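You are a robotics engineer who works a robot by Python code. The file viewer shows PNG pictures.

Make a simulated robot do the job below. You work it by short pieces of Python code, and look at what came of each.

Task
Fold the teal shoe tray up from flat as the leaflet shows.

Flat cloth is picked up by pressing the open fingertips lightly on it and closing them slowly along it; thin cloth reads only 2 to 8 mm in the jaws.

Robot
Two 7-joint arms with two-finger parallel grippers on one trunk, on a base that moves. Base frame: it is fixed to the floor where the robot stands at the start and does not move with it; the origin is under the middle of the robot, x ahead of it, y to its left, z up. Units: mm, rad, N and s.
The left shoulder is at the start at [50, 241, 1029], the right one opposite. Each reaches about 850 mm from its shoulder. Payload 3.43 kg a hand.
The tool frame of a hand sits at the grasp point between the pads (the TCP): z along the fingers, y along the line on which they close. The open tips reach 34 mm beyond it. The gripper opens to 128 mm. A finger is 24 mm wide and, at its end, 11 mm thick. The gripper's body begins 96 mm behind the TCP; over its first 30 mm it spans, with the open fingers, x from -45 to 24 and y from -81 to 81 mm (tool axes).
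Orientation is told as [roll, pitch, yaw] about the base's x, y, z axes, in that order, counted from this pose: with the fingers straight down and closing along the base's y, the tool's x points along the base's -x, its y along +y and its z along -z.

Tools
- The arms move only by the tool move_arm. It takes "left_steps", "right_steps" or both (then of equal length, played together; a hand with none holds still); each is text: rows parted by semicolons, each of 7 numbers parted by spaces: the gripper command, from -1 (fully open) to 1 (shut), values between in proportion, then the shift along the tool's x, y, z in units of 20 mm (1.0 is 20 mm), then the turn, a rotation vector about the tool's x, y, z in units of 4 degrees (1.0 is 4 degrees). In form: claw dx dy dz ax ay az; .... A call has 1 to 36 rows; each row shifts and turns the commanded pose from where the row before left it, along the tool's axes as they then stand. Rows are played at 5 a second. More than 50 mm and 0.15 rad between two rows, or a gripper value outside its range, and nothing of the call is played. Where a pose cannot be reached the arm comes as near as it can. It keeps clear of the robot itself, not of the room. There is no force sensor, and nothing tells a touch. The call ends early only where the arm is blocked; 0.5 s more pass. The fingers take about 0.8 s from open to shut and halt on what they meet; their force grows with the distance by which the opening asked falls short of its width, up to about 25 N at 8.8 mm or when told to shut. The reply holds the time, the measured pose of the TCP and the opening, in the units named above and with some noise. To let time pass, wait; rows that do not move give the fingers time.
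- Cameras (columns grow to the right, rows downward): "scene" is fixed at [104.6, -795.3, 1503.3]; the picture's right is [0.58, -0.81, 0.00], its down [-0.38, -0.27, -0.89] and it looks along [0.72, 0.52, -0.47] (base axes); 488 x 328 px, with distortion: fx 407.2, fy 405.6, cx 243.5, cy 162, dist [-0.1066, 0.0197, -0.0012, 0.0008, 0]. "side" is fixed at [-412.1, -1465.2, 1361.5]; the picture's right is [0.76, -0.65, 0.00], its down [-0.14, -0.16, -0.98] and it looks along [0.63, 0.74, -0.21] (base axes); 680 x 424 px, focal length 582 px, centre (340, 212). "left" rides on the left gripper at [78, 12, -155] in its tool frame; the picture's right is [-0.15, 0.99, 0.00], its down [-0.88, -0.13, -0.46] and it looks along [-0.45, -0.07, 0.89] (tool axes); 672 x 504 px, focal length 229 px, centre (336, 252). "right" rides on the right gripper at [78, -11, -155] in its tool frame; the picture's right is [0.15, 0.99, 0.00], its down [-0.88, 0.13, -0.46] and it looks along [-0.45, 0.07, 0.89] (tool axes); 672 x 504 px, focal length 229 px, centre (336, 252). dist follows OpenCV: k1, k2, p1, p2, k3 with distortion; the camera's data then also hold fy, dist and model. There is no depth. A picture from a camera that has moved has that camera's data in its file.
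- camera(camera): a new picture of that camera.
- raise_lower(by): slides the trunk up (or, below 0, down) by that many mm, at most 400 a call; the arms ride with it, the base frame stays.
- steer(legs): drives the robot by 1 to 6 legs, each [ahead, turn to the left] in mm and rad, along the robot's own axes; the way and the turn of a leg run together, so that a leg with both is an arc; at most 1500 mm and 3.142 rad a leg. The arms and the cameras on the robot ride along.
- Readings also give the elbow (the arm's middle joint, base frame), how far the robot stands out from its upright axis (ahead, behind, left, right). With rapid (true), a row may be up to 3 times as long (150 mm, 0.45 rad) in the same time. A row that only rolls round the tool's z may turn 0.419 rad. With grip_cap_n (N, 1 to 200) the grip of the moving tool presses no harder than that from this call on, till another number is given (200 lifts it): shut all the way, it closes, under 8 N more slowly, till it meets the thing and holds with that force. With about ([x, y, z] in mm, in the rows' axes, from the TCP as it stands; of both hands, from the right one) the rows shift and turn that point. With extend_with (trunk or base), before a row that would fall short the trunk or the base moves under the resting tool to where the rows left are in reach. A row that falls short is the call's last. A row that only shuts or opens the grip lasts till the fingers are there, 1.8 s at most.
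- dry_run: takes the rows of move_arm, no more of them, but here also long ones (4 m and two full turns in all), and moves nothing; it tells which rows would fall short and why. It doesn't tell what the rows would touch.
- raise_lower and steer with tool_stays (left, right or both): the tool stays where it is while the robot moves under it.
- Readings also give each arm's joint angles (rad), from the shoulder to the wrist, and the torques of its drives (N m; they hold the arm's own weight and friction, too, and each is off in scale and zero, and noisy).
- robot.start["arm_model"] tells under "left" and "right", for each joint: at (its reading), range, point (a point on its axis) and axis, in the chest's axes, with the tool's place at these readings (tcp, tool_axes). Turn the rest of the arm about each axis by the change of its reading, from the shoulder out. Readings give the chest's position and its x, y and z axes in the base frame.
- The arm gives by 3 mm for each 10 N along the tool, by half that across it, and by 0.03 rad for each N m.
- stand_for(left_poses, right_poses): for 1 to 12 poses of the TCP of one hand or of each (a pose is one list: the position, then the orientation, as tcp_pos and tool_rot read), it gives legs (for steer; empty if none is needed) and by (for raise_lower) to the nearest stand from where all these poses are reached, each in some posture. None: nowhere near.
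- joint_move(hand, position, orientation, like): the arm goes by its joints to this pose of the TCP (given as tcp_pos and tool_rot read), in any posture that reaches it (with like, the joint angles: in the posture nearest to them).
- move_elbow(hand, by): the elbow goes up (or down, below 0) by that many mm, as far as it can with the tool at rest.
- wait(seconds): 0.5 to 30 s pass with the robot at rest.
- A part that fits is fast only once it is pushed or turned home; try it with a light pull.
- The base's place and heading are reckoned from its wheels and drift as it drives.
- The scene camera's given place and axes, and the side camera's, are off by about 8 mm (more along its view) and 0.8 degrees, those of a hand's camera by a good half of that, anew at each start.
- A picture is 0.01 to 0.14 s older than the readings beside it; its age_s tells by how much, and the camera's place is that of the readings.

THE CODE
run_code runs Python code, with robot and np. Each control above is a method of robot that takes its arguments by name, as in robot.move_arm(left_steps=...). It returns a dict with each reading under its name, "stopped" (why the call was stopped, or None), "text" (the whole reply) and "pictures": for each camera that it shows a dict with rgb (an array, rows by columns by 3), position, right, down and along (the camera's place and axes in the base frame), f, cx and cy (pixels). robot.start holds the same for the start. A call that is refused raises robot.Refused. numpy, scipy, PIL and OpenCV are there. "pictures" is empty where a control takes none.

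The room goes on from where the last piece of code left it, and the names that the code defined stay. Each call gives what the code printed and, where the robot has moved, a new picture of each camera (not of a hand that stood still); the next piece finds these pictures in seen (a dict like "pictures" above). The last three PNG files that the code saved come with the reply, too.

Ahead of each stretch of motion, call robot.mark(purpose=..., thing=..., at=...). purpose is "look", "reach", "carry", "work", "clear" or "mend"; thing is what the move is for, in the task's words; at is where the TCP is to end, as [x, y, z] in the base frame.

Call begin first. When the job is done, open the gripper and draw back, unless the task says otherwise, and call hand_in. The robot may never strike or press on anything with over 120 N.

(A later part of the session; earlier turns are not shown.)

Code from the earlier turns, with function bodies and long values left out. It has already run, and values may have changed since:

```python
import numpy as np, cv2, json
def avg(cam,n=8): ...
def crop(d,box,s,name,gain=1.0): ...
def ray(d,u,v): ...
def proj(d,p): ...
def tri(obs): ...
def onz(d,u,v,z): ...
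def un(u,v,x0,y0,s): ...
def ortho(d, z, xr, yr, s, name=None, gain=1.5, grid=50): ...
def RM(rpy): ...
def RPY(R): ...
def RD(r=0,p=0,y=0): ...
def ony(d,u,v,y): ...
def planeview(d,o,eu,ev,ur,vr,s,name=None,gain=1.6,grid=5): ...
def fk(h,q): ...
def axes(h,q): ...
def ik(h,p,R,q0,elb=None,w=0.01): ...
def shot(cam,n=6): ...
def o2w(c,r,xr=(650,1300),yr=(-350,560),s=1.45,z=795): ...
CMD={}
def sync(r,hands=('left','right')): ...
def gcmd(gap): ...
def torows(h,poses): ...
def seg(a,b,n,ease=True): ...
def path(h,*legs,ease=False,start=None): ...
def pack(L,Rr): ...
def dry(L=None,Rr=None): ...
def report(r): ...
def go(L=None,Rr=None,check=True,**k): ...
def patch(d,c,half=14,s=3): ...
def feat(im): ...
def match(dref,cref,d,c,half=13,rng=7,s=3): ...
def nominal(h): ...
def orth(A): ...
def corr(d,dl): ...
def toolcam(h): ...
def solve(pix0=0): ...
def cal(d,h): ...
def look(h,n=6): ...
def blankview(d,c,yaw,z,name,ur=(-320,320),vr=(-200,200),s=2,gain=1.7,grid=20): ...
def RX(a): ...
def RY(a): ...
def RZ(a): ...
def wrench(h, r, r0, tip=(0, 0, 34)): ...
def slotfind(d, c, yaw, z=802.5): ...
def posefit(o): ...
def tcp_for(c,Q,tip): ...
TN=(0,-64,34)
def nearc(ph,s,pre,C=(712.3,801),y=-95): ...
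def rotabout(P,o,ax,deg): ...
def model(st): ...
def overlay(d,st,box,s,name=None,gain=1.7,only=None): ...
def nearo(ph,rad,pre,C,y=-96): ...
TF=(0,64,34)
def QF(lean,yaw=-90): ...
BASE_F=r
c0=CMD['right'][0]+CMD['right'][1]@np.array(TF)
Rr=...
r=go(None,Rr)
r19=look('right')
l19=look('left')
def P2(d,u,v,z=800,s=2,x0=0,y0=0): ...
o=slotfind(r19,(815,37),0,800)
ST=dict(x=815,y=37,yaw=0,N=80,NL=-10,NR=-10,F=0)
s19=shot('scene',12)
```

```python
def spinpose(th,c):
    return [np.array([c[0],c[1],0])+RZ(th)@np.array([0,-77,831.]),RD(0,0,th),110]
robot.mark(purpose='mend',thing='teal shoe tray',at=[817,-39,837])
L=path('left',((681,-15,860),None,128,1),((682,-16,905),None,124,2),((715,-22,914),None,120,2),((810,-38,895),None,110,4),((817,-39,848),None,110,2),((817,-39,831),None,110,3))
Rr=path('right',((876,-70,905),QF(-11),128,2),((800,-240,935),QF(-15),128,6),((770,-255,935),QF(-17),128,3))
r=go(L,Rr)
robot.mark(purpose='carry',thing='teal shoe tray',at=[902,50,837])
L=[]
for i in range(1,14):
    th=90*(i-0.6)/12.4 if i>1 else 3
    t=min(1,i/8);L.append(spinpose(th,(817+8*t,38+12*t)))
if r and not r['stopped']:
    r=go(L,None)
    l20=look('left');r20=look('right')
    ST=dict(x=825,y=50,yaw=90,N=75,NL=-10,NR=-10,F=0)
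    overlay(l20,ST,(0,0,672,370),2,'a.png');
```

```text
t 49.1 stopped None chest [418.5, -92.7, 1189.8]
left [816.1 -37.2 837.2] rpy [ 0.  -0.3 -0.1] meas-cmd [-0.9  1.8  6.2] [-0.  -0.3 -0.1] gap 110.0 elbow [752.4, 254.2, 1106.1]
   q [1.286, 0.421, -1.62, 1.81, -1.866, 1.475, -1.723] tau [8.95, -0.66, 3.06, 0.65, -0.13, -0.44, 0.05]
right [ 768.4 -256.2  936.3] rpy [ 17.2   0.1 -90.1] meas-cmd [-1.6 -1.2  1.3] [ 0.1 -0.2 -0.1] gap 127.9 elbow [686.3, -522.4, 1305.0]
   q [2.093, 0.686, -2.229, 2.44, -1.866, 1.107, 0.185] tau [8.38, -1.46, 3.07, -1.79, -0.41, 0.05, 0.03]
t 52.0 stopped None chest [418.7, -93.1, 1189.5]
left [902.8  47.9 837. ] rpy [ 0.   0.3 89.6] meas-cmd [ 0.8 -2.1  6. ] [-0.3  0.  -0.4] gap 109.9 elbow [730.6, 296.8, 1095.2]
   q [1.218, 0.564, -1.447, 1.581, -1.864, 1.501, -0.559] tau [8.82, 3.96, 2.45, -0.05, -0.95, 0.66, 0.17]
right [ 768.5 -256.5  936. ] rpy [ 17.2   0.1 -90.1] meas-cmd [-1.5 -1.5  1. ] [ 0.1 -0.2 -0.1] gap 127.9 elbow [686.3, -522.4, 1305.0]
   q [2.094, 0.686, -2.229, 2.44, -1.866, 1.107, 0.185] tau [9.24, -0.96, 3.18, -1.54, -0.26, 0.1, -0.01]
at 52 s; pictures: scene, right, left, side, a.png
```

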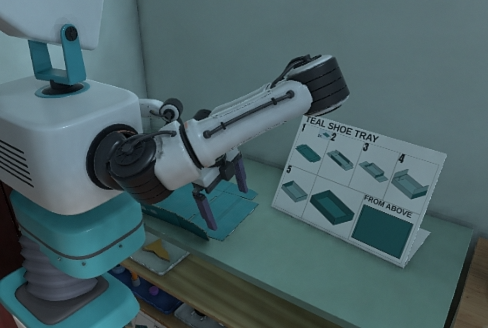

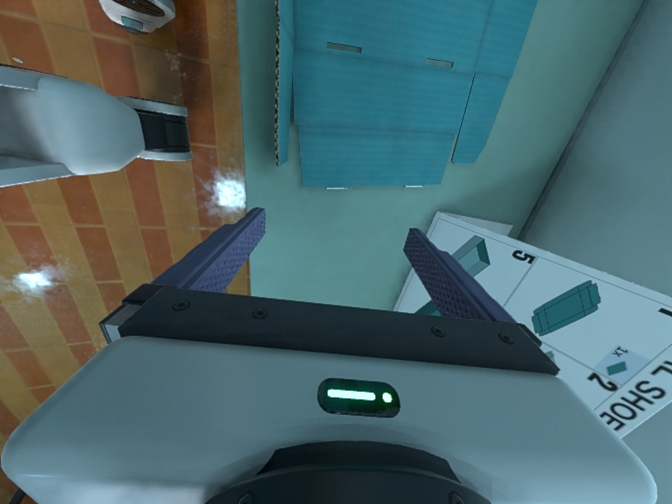

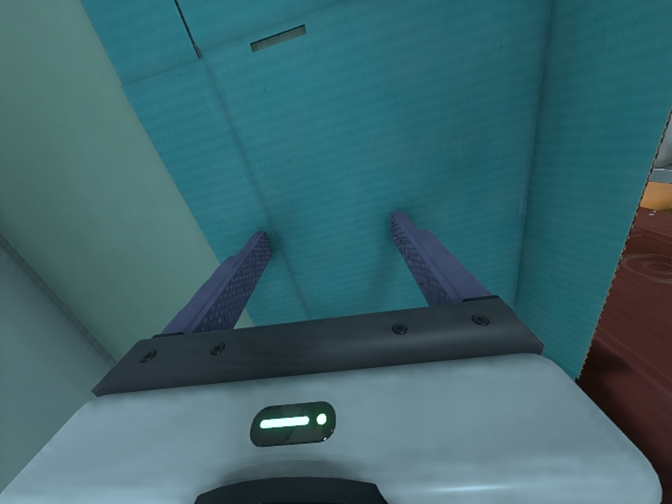

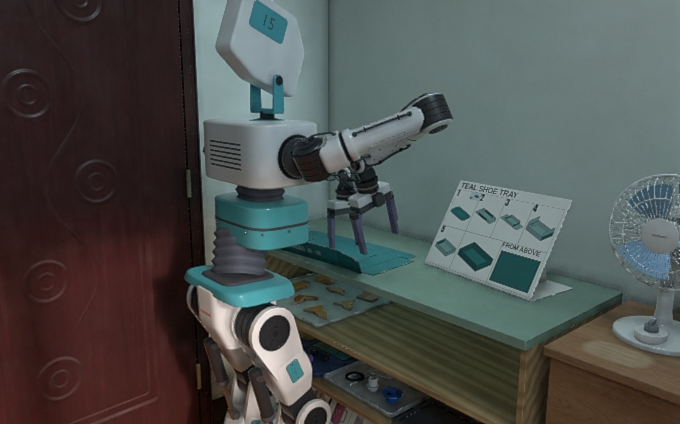

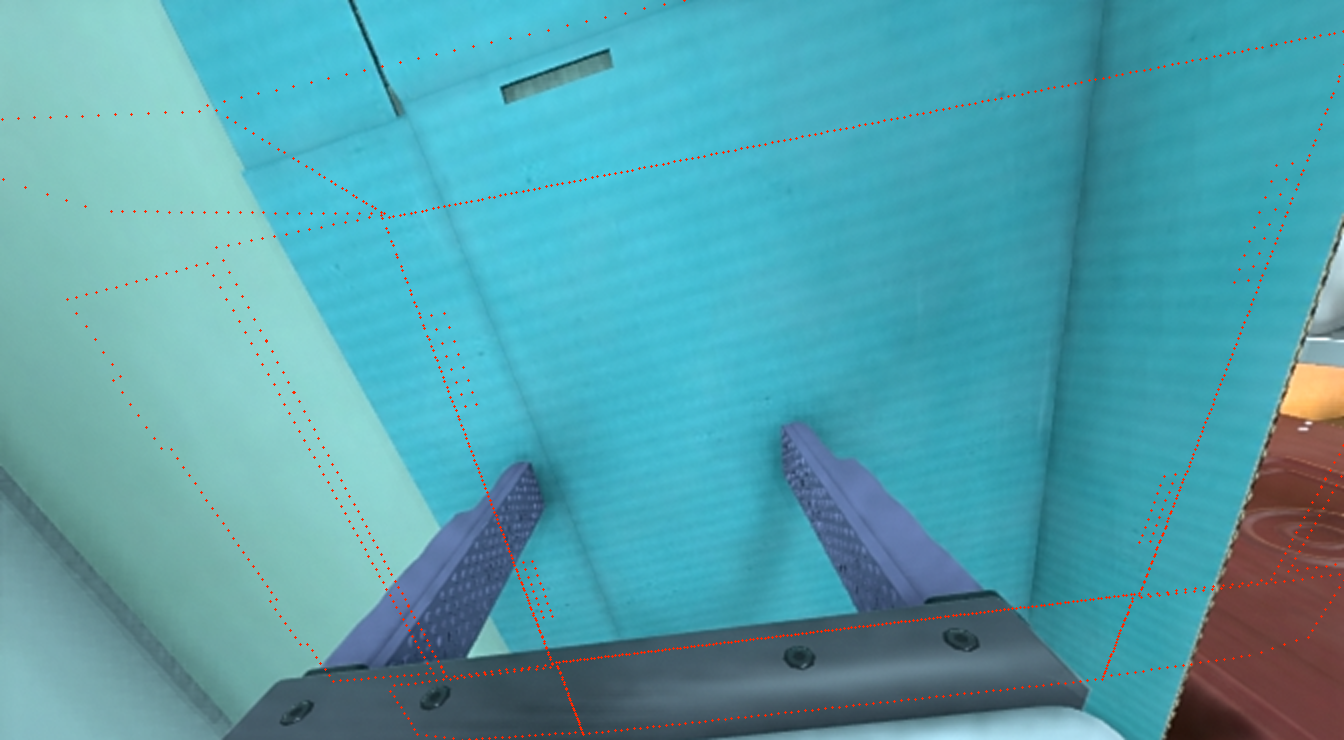

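```python
o=slotfind(r20,(835,50),3,800);print(o)
if len(o)>1: print(posefit(o))
print(P2(l20,557,77),P2(l20,403,120),P2(l20,620,637),P2(l20,1104,0),P2(l20,1033,590))
pts=[onz(r20,344,47,800),onz(r20,440,64,800)];print(pts)
c,th,_=posefit({(-1,-1):pts[0],(-1,1):pts[1]});print(c,th)
ST=dict(x=c[0],y=c[1],yaw=th,N=75,NL=-10,NR=-10,F=0)
overlay(l20,ST,(0,0,672,400),2,'a.png');overlay(r20,ST,(200,0,672,400),2.6,'b.png');
```

```text
{(-1, -1): array([ 798.  , -100.96,  800.  ]), (-1, 1): array([914.18, -90.31, 800.  ])}
(array([842.36,  54.24]), np.float64(5.2359437343780355), array([[-0.3, -0. ],
       [ 0.3,  0. ]]))
[911.33 -86.15 800.  ] [963.84 -83.67 800.  ] [940.19 146.12 800.  ] [745.47 -77.56 800.  ] [722.49 148.08 800.  ]
[array([ 797.93, -100.87,  800.  ]), array([914.34, -91.61, 800.  ])]
[844.2   53.78] 4.547430333579756
at 52 s; pictures: a.png, b.png
```

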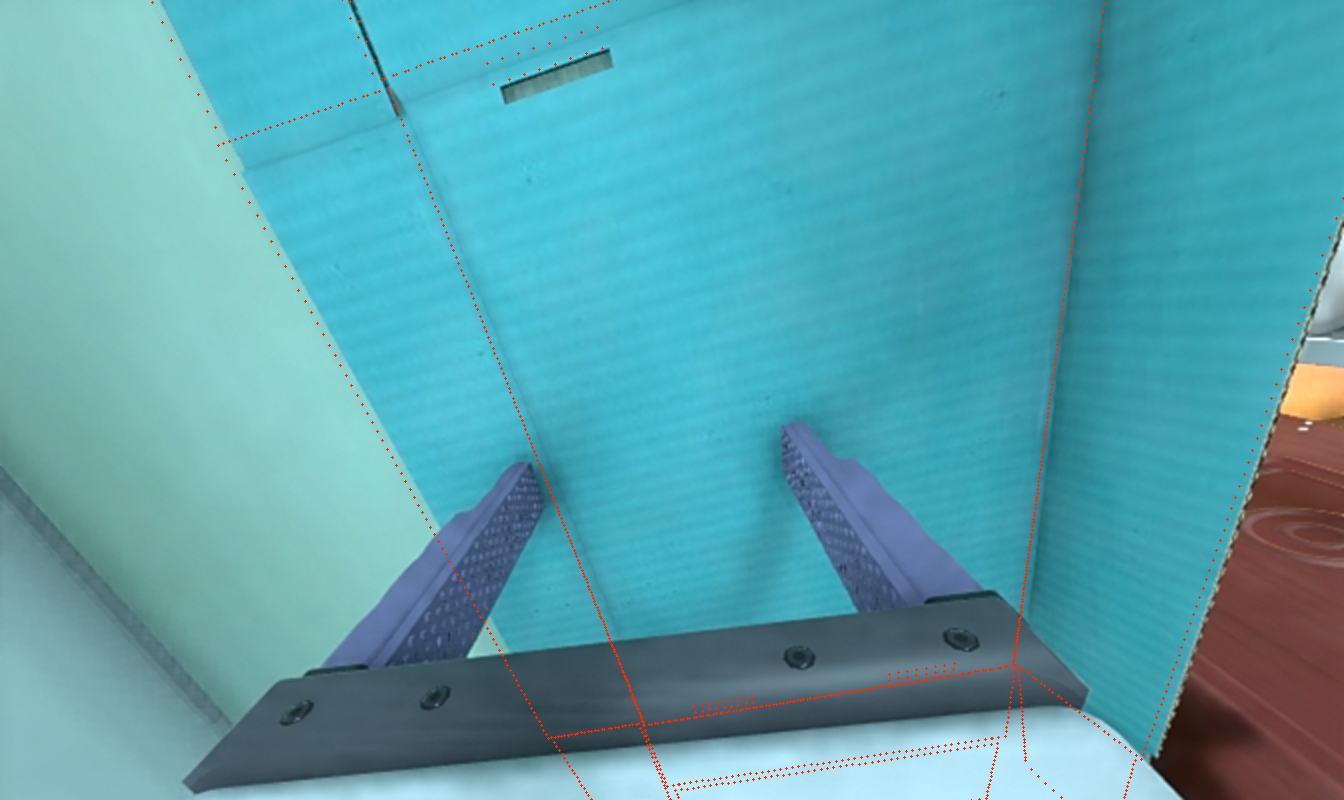

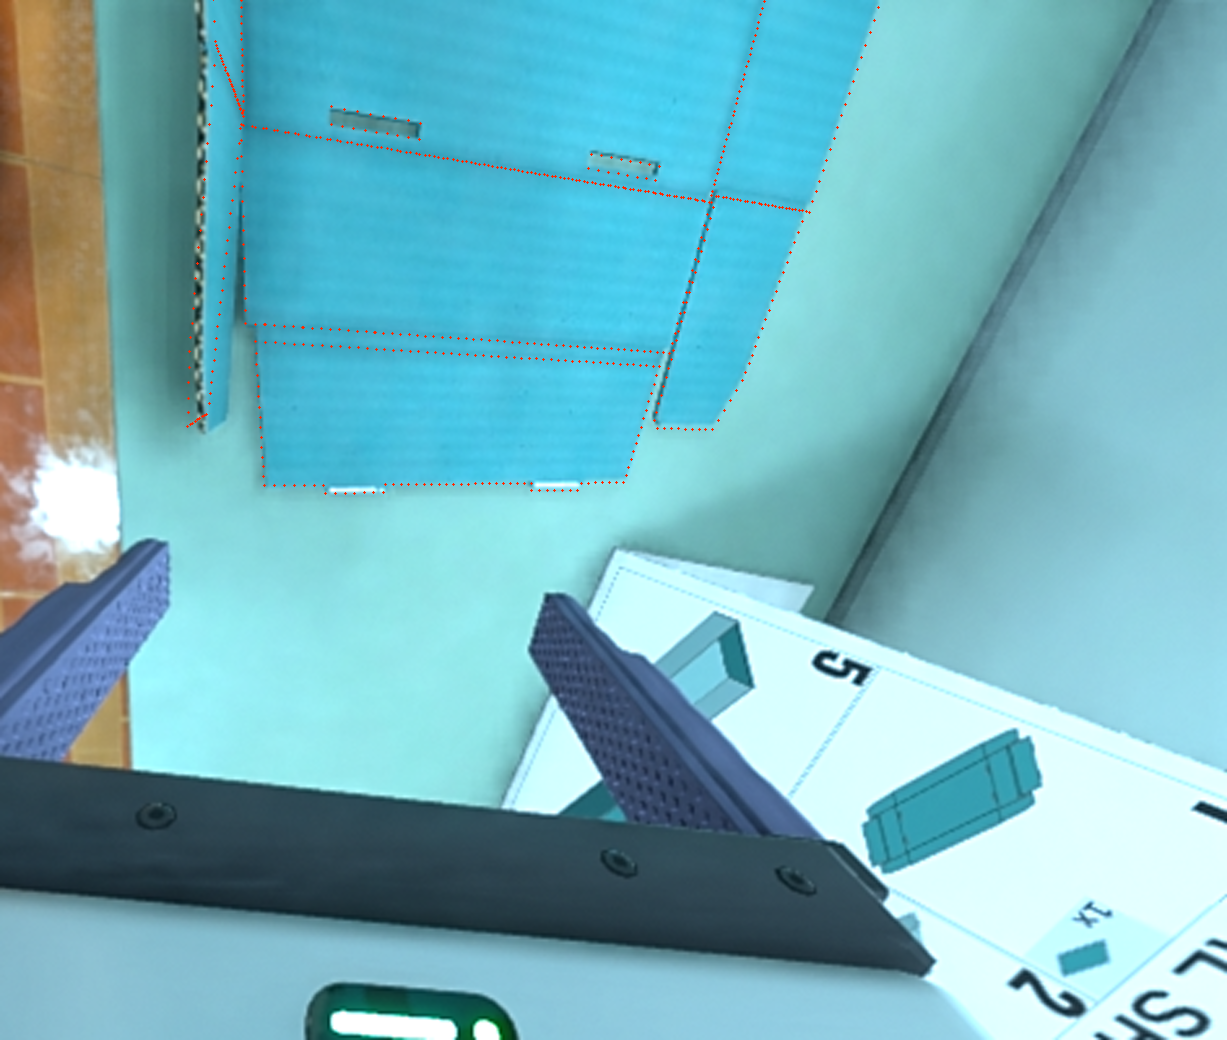

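```python
QP=RD(0,0,95.5)
L=path('left',((901,49,850),None,105,1),((880,43,905),RD(0,0,91),90,3),((760,17,912),RD(0,0,94.5),55,4),((730,10,905),QP,52,2),((731,10,846),QP,44,3),((732,10,844),QP,0,3))
def spin2(th,c): return [np.array([c[0],c[1],0])+RZ(th)@np.array([-109.5,-35,844.]),RD(0,0,90+th),0]
SP=[]
for i in range(1,24):
    t=i/23;u=0.85*t+0.15*(0.5-0.5*np.cos(np.pi*t));k=min(1,t*2)
    SP.append(spin2(5.5+174.5*u,(838-10*k-7*max(0,2*t-1),55-3*k-12*max(0,2*t-1))))
print(SP[0][0],SP[-1][0])
ok=dry(L[1::2]+SP)
if ok:
    robot.mark(purpose='mend',thing='standing long wall of the teal shoe tray',at=[732,10,846])
    r=go(L)
    l21=look('left')
    overlay(l21,dict(x=838,y=55,yaw=5.5,N=90,NL=-10,NR=-10),(0,0,672,400),2,'a.png');
```

```text
[737.37  -2.39 844.  ] [930.5  75.  844. ]
every row is in reach
t 56.8 stopped None chest [419.9, -92.5, 1189.1]
left [732.6  10.8 847.1] rpy [-0.3  0.1 95.5] meas-cmd [0.6 0.8 3.1] [-0.1 -0.3 -0. ] gap 2.4 elbow [710.1, 308.7, 1078.5]
   q [1.127, 0.625, -1.518, 2.203, -1.988, 1.611, 0.093] tau [9.38, 0.6, 4.92, 2.45, 0.15, 0.01, 0.03]
right [ 769.5 -257.   936.3] rpy [ 17.1   0.1 -90.1] meas-cmd [-0.5 -2.   1.3] [ 0.1 -0.1 -0.1] gap 127.9 elbow [686.3, -522.4, 1305.0]
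   q [2.094, 0.686, -2.229, 2.44, -1.864, 1.107, 0.185] tau [9.44, -0.86, 3.25, -1.69, -0.28, 0.12, 0.04]
at 57 s; pictures: scene, left, side, a.png
```

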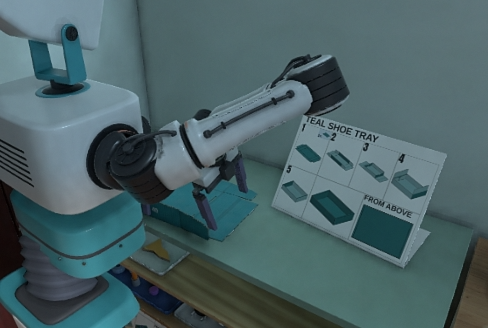

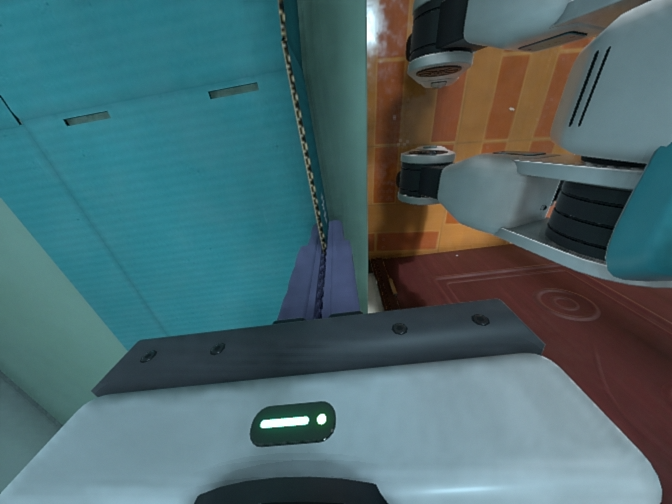

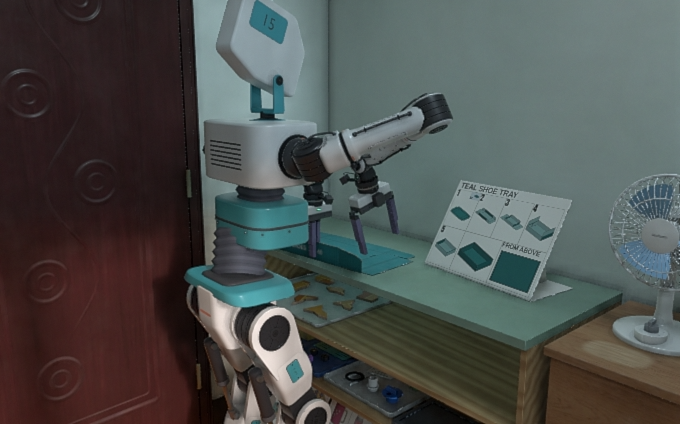

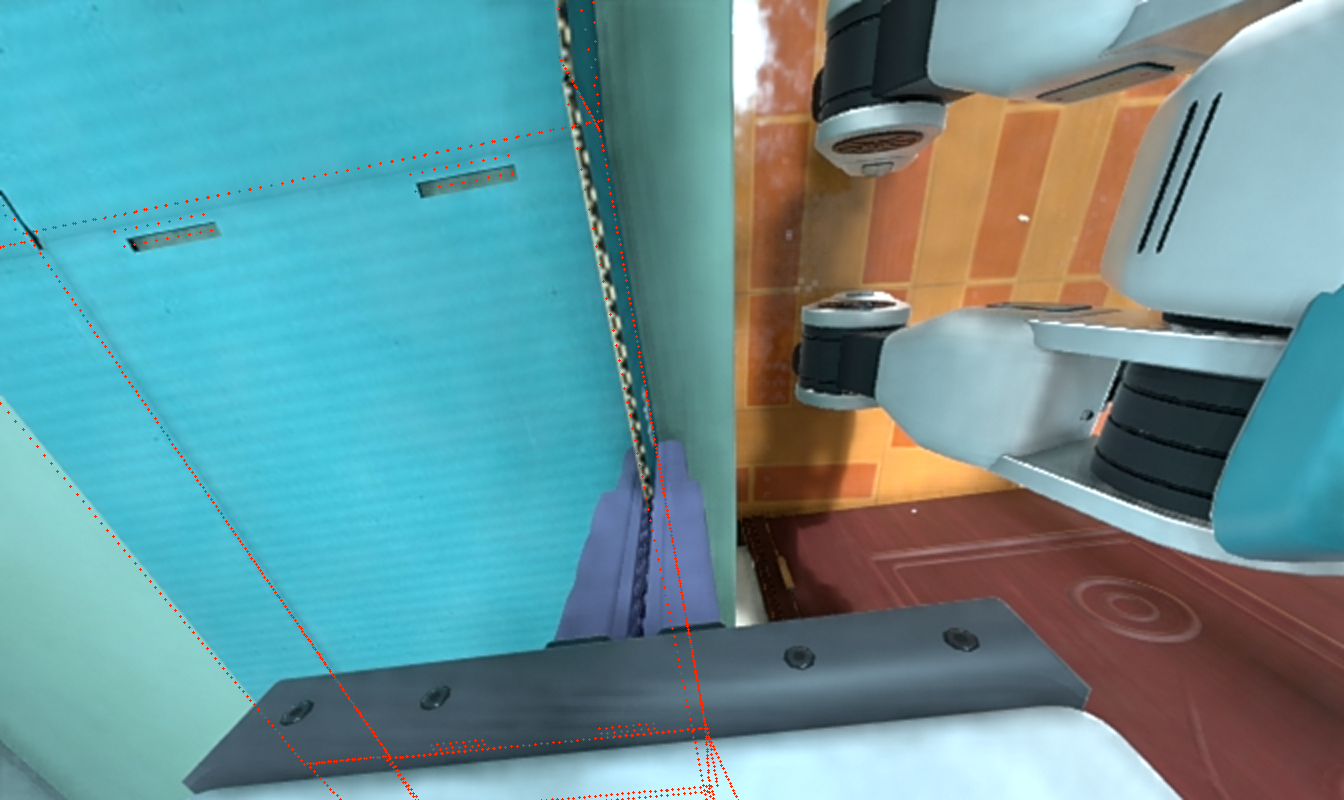

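```python
for p in SP: p[0][2]=845
robot.mark(purpose='carry',thing='teal shoe tray',at=[930,75,847])
r=go(SP)
l22=look('left');r22=look('right')
ST=dict(x=821,y=40,yaw=0,F=90,FL=-10,FR=-10)
overlay(l22,ST,(0,0,672,400),2,'a.png');overlay(r22,ST,(200,0,672,400),2.6,'b.png');
o=slotfind(r22,(821,40),0,800);print(o)
if len(o)>1: print(posefit(o))
```

```text
t 62.0 stopped None chest [420.0, -92.5, 1189.2]
left [929.2  75.6 846.6] rpy [ -0.4  -0.1 -89.7] meas-cmd [-1.3  0.6  1.6] [-0.1  0.4  0.3] gap 2.4 elbow [710.5, 276.7, 1040.0]
   q [0.983, 0.497, -1.018, 1.482, -2.103, 1.742, 2.379] tau [14.26, 0.7, 5.52, 3.15, -0.06, 0.09, 0.1]
right [ 769.6 -257.1  936.4] rpy [ 17.1   0.1 -90.1] meas-cmd [-0.4 -2.1  1.4] [ 0.1 -0.1 -0.1] gap 127.9 elbow [686.3, -522.4, 1305.0]
   q [2.094, 0.688, -2.229, 2.44, -1.864, 1.107, 0.185] tau [9.02, -1.28, 3.37, -1.83, -0.27, 0.11, -0.01]
{(-1, -1): array([ 763.62, -112.27,  800.  ]), (-1, 1): array([ 878.86, -112.04,  800.  ])}
(array([820.94,  38.35]), np.float64(0.1132956647008005), array([[ 0.4,  0. ],
       [-0.4, -0. ]]))
at 62 s; pictures: scene, left, side, a.png, b.png
```

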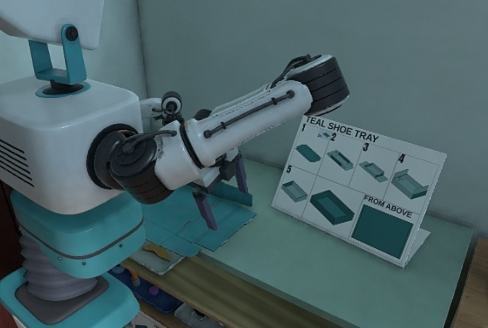

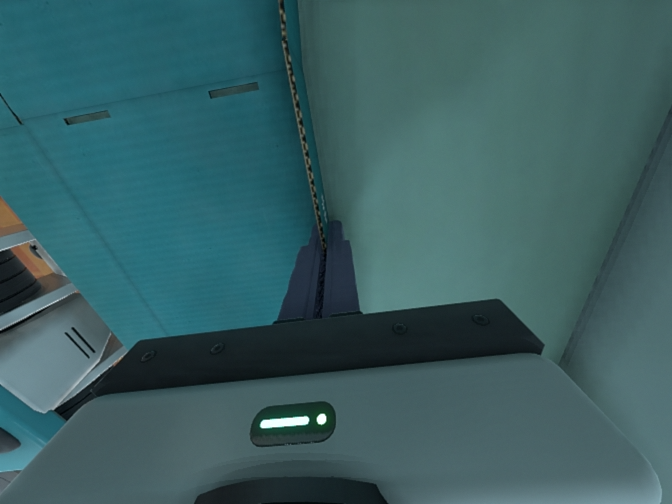

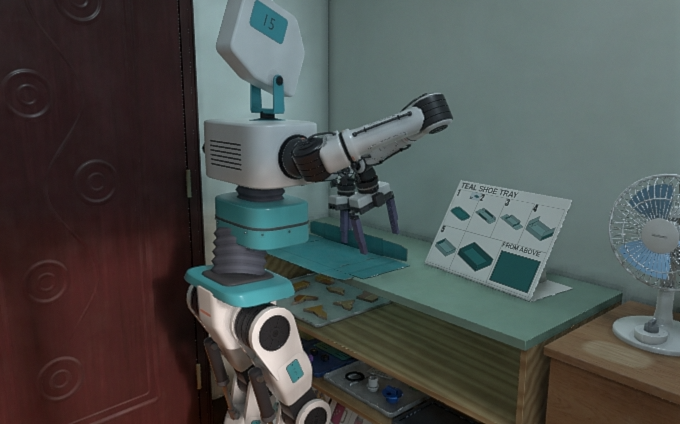

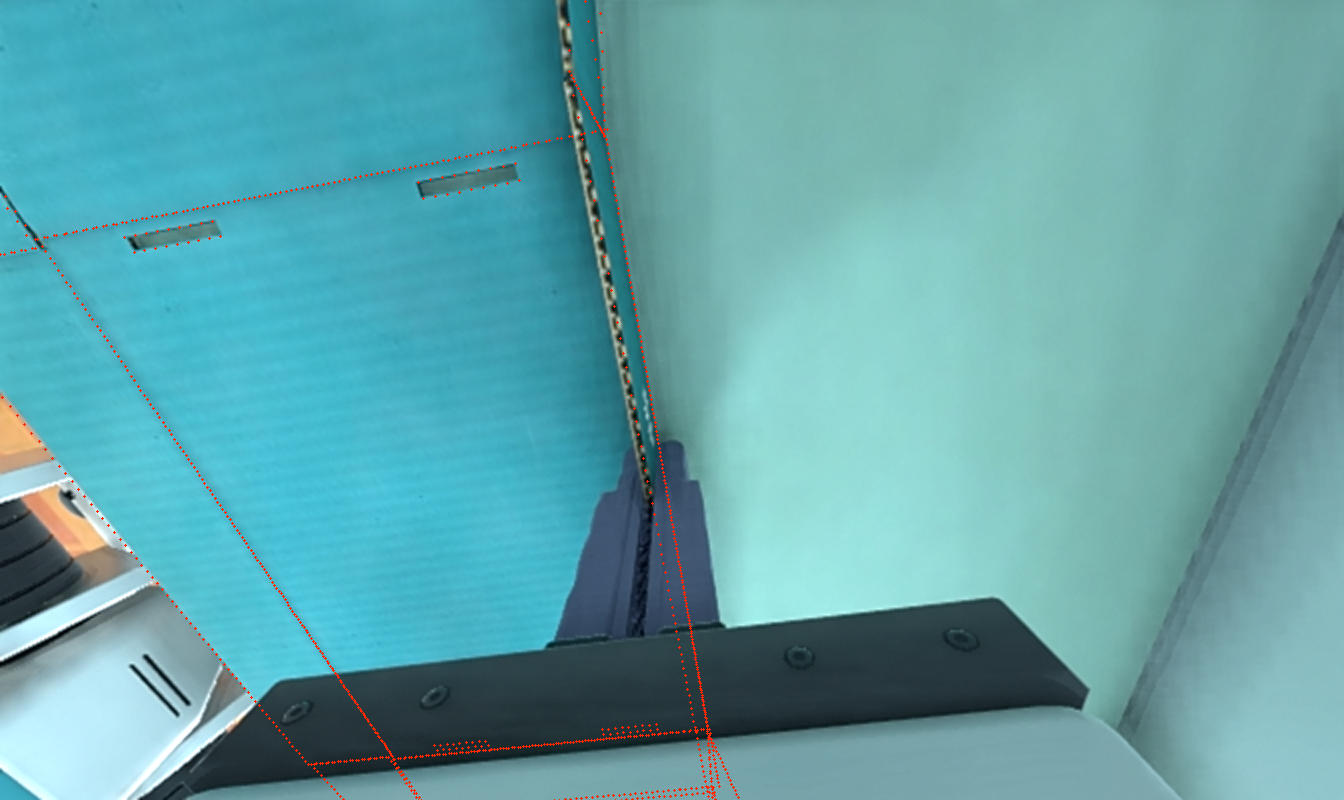

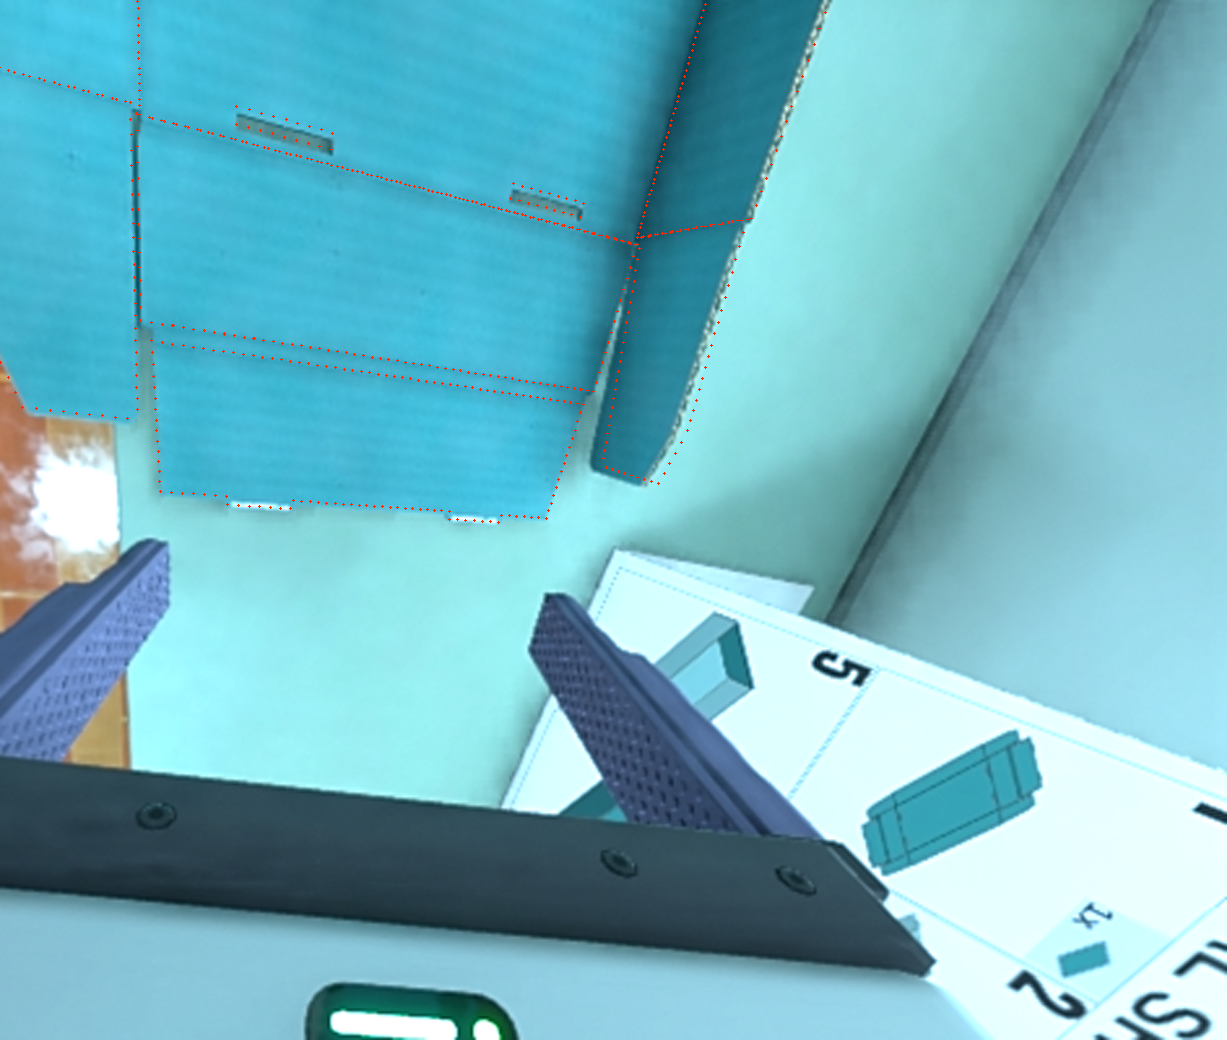

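```python
QH=RY(-3)@RD(0,0,-90)
QN=RY(-18)@RD(0,0,-90)
L=path('left',((930.5,75,845),None,34,2),((930,75,845),None,60,1),((884,75,846),QH,128,4),((883,75,846),QH,128,1),((883,75,823),QH,128,4))
Rr=path('right',(tcp_for((660,-110,860),QN,TN),QN,128,6),(tcp_for((638,-35,830),QN,TN),QN,128,4),(tcp_for((636,-32,812),QN,TN),QN,128,2))
robot.mark(purpose='reach',thing='second long wall of the teal shoe tray',at=list(Rr[-1][0]))
r=go(L,Rr);BASE_N=r
l23=look('left');r23=look('right')
o=slotfind(l23,(821,40),0,800);print(o)
if len(o)>1: print(posefit(o))
blankview(r23,(821,39),0,800,'a.png',ur=(-80,200),vr=(40,220),s=4,grid=10);
```

```text
t 65.6 stopped None chest [417.8, -92.1, 1190.6]
left [883.7  76.4 836.7] rpy [  0.4   0.1 -90.1] meas-cmd [ 0.7  1.4 13.7] [ 0.1  2.6 -0.1] gap 127.4 elbow [689.5, 300.2, 1030.9]
   q [0.89, 0.581, -1.021, 1.695, -2.117, 1.745, 2.487] tau [2.3, 0.62, -1.16, 0.98, -0.37, -1.39, 0.12]
right [686.  -30.9 865. ] rpy [ 18.    0.  -90.1] meas-cmd [-0.4  1.1  0.9] [-0.  -0.  -0.1] gap 127.9 elbow [763.0, -246.8, 1239.6]
   q [1.763, -0.236, -2.012, 2.047, -1.88, 1.262, 0.778] tau [9.7, 1.96, 4.01, -0.67, -0.2, 0.32, 0.04]
{(1, -1): array([758.17, 190.2 , 800.  ]), (1, 1): array([873.41, 190.87, 800.  ])}
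(array([816.66,  40.04]), np.float64(0.3293678903235787), array([[ 0.4,  0. ],
       [-0.4, -0. ]]))
at 66 s; pictures: scene, right, left, side, a.png
```

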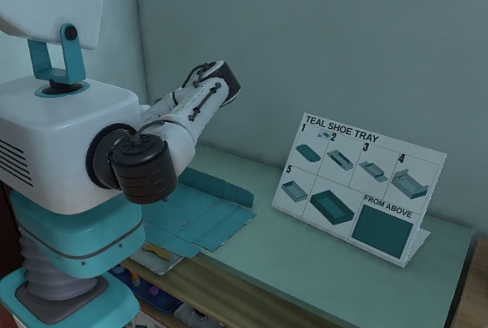

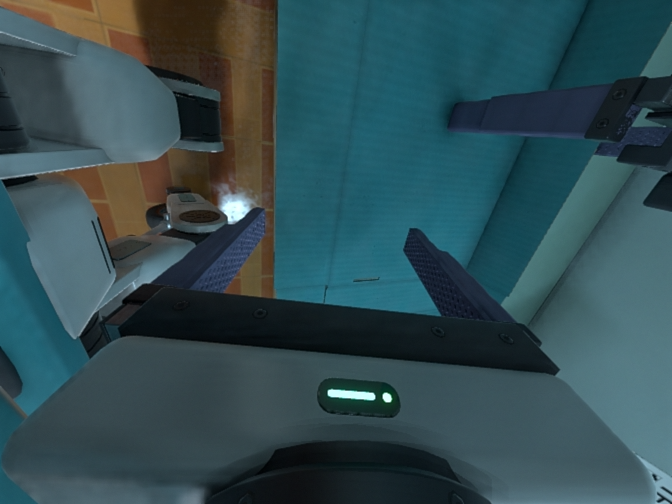

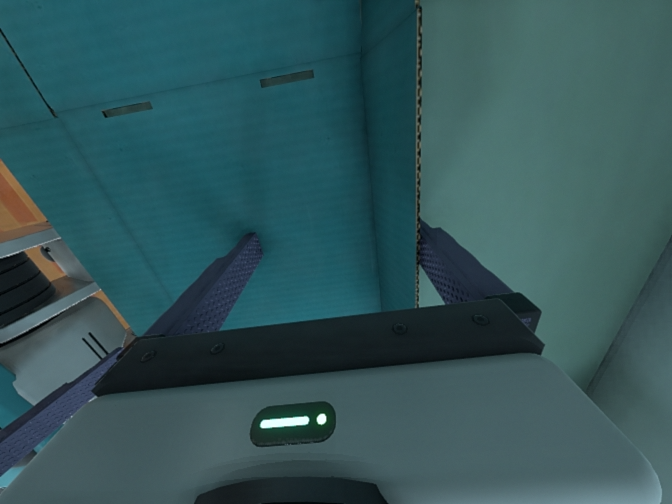

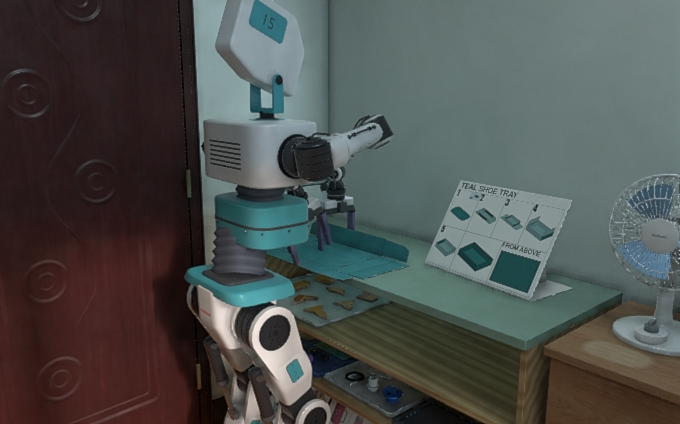

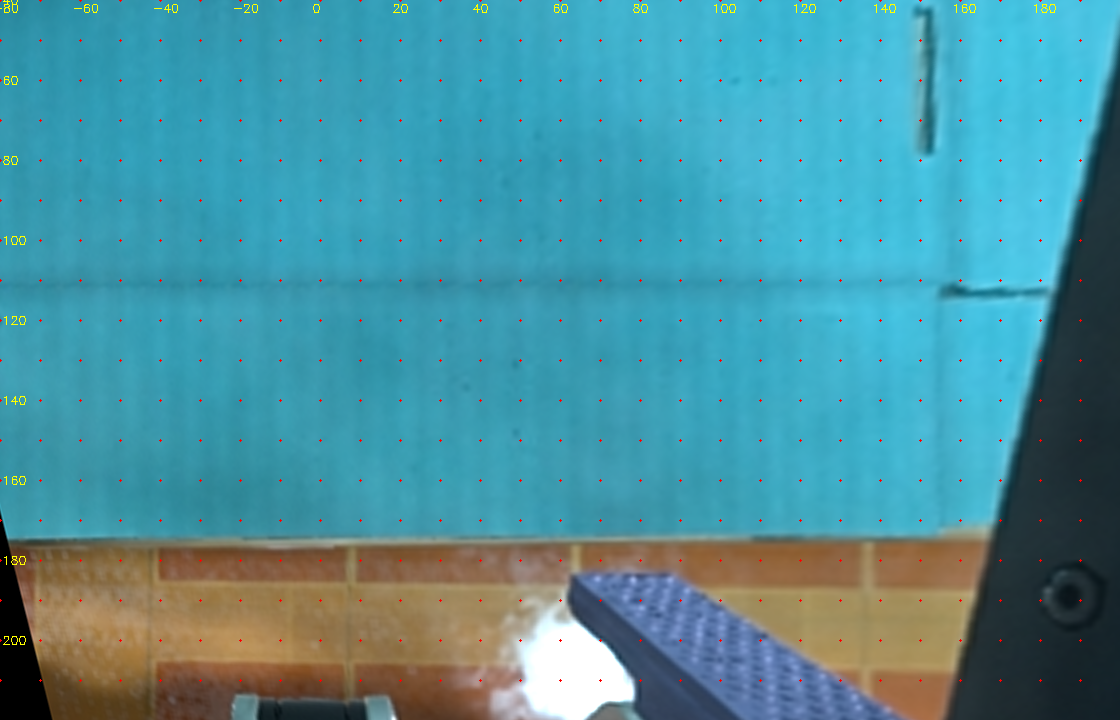

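```python
CN=(709.5,801);Y=-32
pts=[np.array([643,Y,792.]),nearc(0,27,-2,CN,Y)]+[nearc(*v,CN,Y) for v in((0,27,2.5),(4,26,5),(11,25,6.5),(19,24,7.5),(28,23,8),(37,22,8),(45,21,8))]
robot.mark(purpose='work',thing='second long wall of the teal shoe tray',at=list(tcp_for(pts[-1],QN,TN)))
r=go(None,[[tcp_for(p,QN,TN),QN,128] for p in pts])
print(wrench('right',r,BASE_N,(0,-64,16)),r['right_tcp_pos']+RM(r['right_tool_rot'])@np.array(TN))
l24=look('left');r24=look('right')
c,th,_=posefit(slotfind(l24,(821,40),0,800));print(c,th)
ST=dict(x=c[0],y=c[1],yaw=th,N=45,F=78)
overlay(r24,ST,(200,0,640,330),3,'a.png');
```

```text
t 67.7 stopped None chest [417.8, -92.7, 1189.6]
left [884.2  76.  837. ] rpy [  0.6   0.  -90.1] meas-cmd [ 1.2  1.  14. ] [ 0.   2.4 -0.1] gap 126.9 elbow [688.9, 301.9, 1029.9]
   q [0.89, 0.583, -1.019, 1.698, -2.119, 1.744, 2.489] tau [2.15, 0.84, -1.36, 0.75, -0.17, -1.02, 0.11]
right [726.9 -33.5 877.7] rpy [ 17.8  -0.2 -89.7] meas-cmd [-2.9 -1.5 -0.6] [-0.2  0.2  0.3] gap 127.9 elbow [771.2, -274.3, 1233.7]
   q [1.747, -0.138, -1.974, 1.984, -1.857, 1.278, 0.606] tau [12.71, 2.61, 5.59, -2.88, -1.55, 0.61, 0.12]
[-4.87 -2.35 -4.65] [676.38 -33.9  825.75]
[816.91  40.41] 0.5994832172492097
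at 68 s; pictures: scene, right, side, a.png
```

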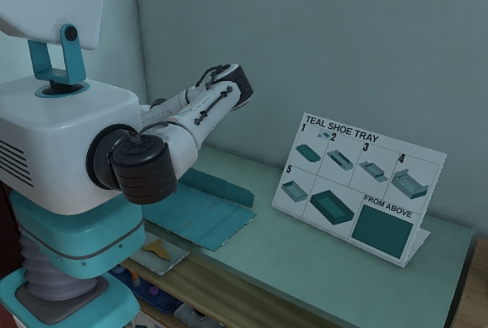

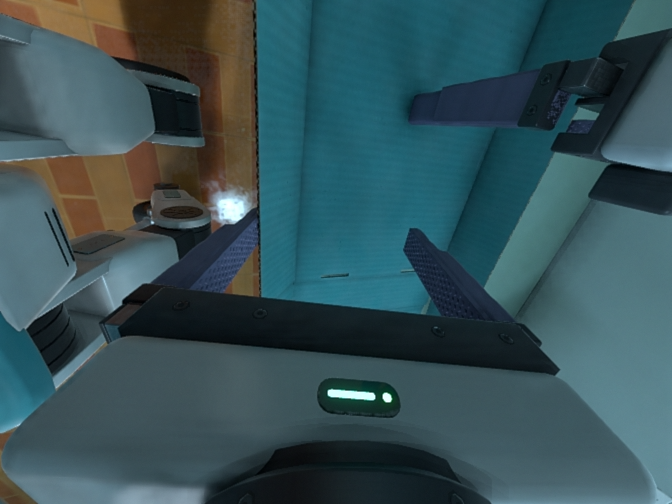

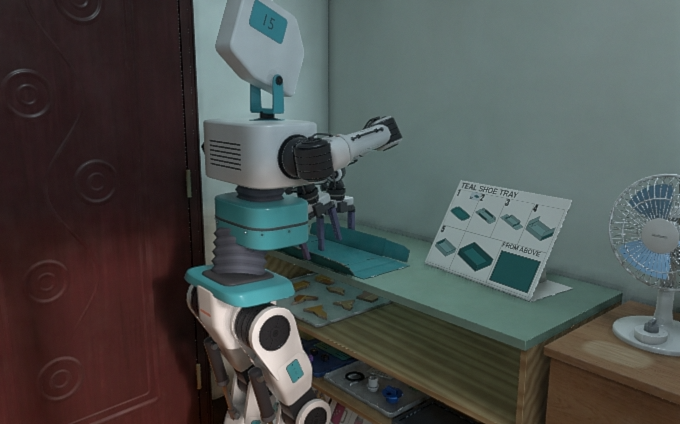

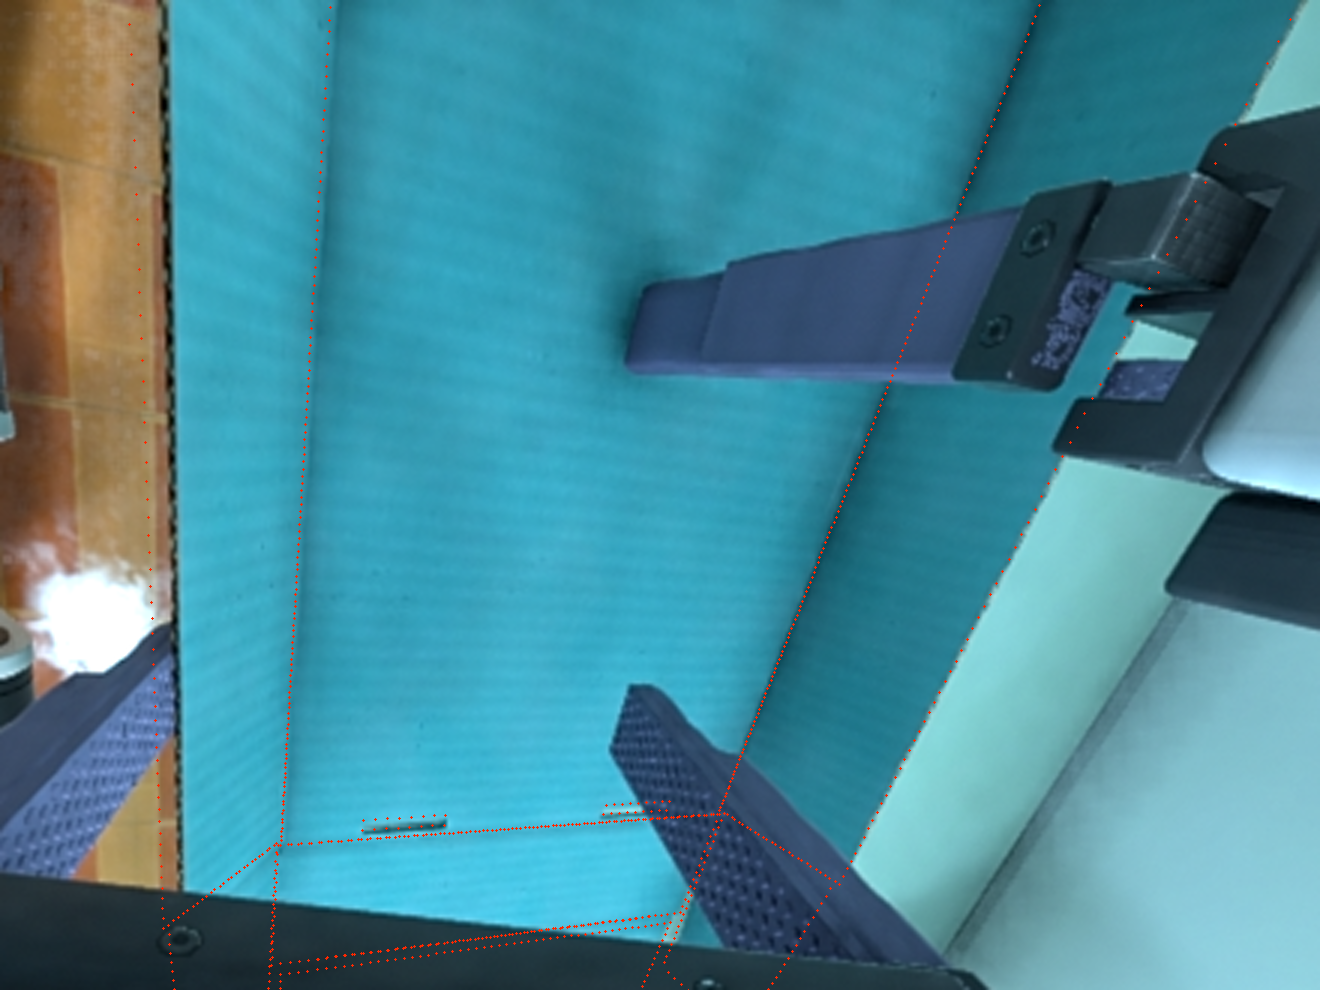

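```python
CN=(710,800)
pts=[nearc(58,19,4.5,CN,Y),nearc(67,14.5,4.5,CN,Y)]+[nearo(ph,rad,pre,CN,Y) for ph,rad,pre in((78,51,5),(90,52,5),(103,53,5),(116,53,4.5),(129,53,4.5),(141,53,4),(150,53,4),(150,53,4),(150,53,4))]
back=[nearo(ph,rad,pre,CN,Y) for ph,rad,pre in((135,53,2),(117,53,0),(98,53,-1),(80,54,-3))]+[np.array([686,Y-8,878.])]
robot.mark(purpose='work',thing='second long wall of the teal shoe tray',at=list(tcp_for(pts[-1],QN,TN)))
r=go(None,[[tcp_for(p,QN,TN),QN,128] for p in pts])
if r:
    print(wrench('right',r,BASE_N,(0,-64,34)))
    r25=look('right');overlay(r25,dict(ST,x=819,N=146),(200,0,640,330),3,'a.png');
    robot.mark(purpose='clear',thing='second long wall of the teal shoe tray',at=list(tcp_for(back[-1],QN,TN)))
    r=go(None,[[tcp_for(p,QN,TN),QN,128] for p in back])
    l26=look('left');r26=look('right')
    overlay(r26,dict(ST,x=819,N=75),(150,0,640,330),2.7,'b.png');
```

```text
t 70.1 stopped None chest [416.5, -94.3, 1189.2]
left [884.2  75.2 838.1] rpy [  0.9  -0.1 -90.1] meas-cmd [ 1.2  0.2 15.1] [-0.1  2.1 -0.1] gap 126.8 elbow [688.9, 301.9, 1029.9]
   q [0.89, 0.583, -1.019, 1.698, -2.122, 1.742, 2.487] tau [2.04, 0.86, -1.51, 0.94, 0.1, -0.68, 0.11]
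right [802.6 -31.5 882.8] rpy [ 16.    0.  -89.6] meas-cmd [-4.7  0.5  6.9] [-0.   2.   0.4] gap 127.9 elbow [771.9, -305.4, 1232.5]
   q [1.728, -0.047, -1.965, 1.78, -1.778, 1.215, 0.3] tau [10.87, 2.44, 1.21, -4.73, -2.5, 0.25, 0.1]
[-9.23 -3.09 10.91]
t 72.5 stopped None chest [418.5, -92.4, 1190.4]
left [884.5  75.2 837.8] rpy [  0.6   0.  -90.1] meas-cmd [ 1.5  0.2 14.8] [ 0.   2.4 -0.1] gap 126.9 elbow [688.9, 301.9, 1029.9]
   q [0.89, 0.581, -1.019, 1.698, -2.119, 1.744, 2.487] tau [2.02, 1.3, -1.39, 0.75, -0.24, -0.86, 0.14]
right [735.8 -40.2 933. ] rpy [ 18.1  -0.1 -90.1] meas-cmd [-0.6 -0.2  2.9] [-0.1 -0.1 -0.1] gap 127.9 elbow [765.2, -300.9, 1265.1]
   q [1.834, -0.056, -1.854, 2.028, -1.744, 1.34, 0.531] tau [9.45, 1.24, 4.21, -1.93, -0.35, 0.21, 0.01]
at 73 s; pictures: scene, right, side, a.png, b.png
```

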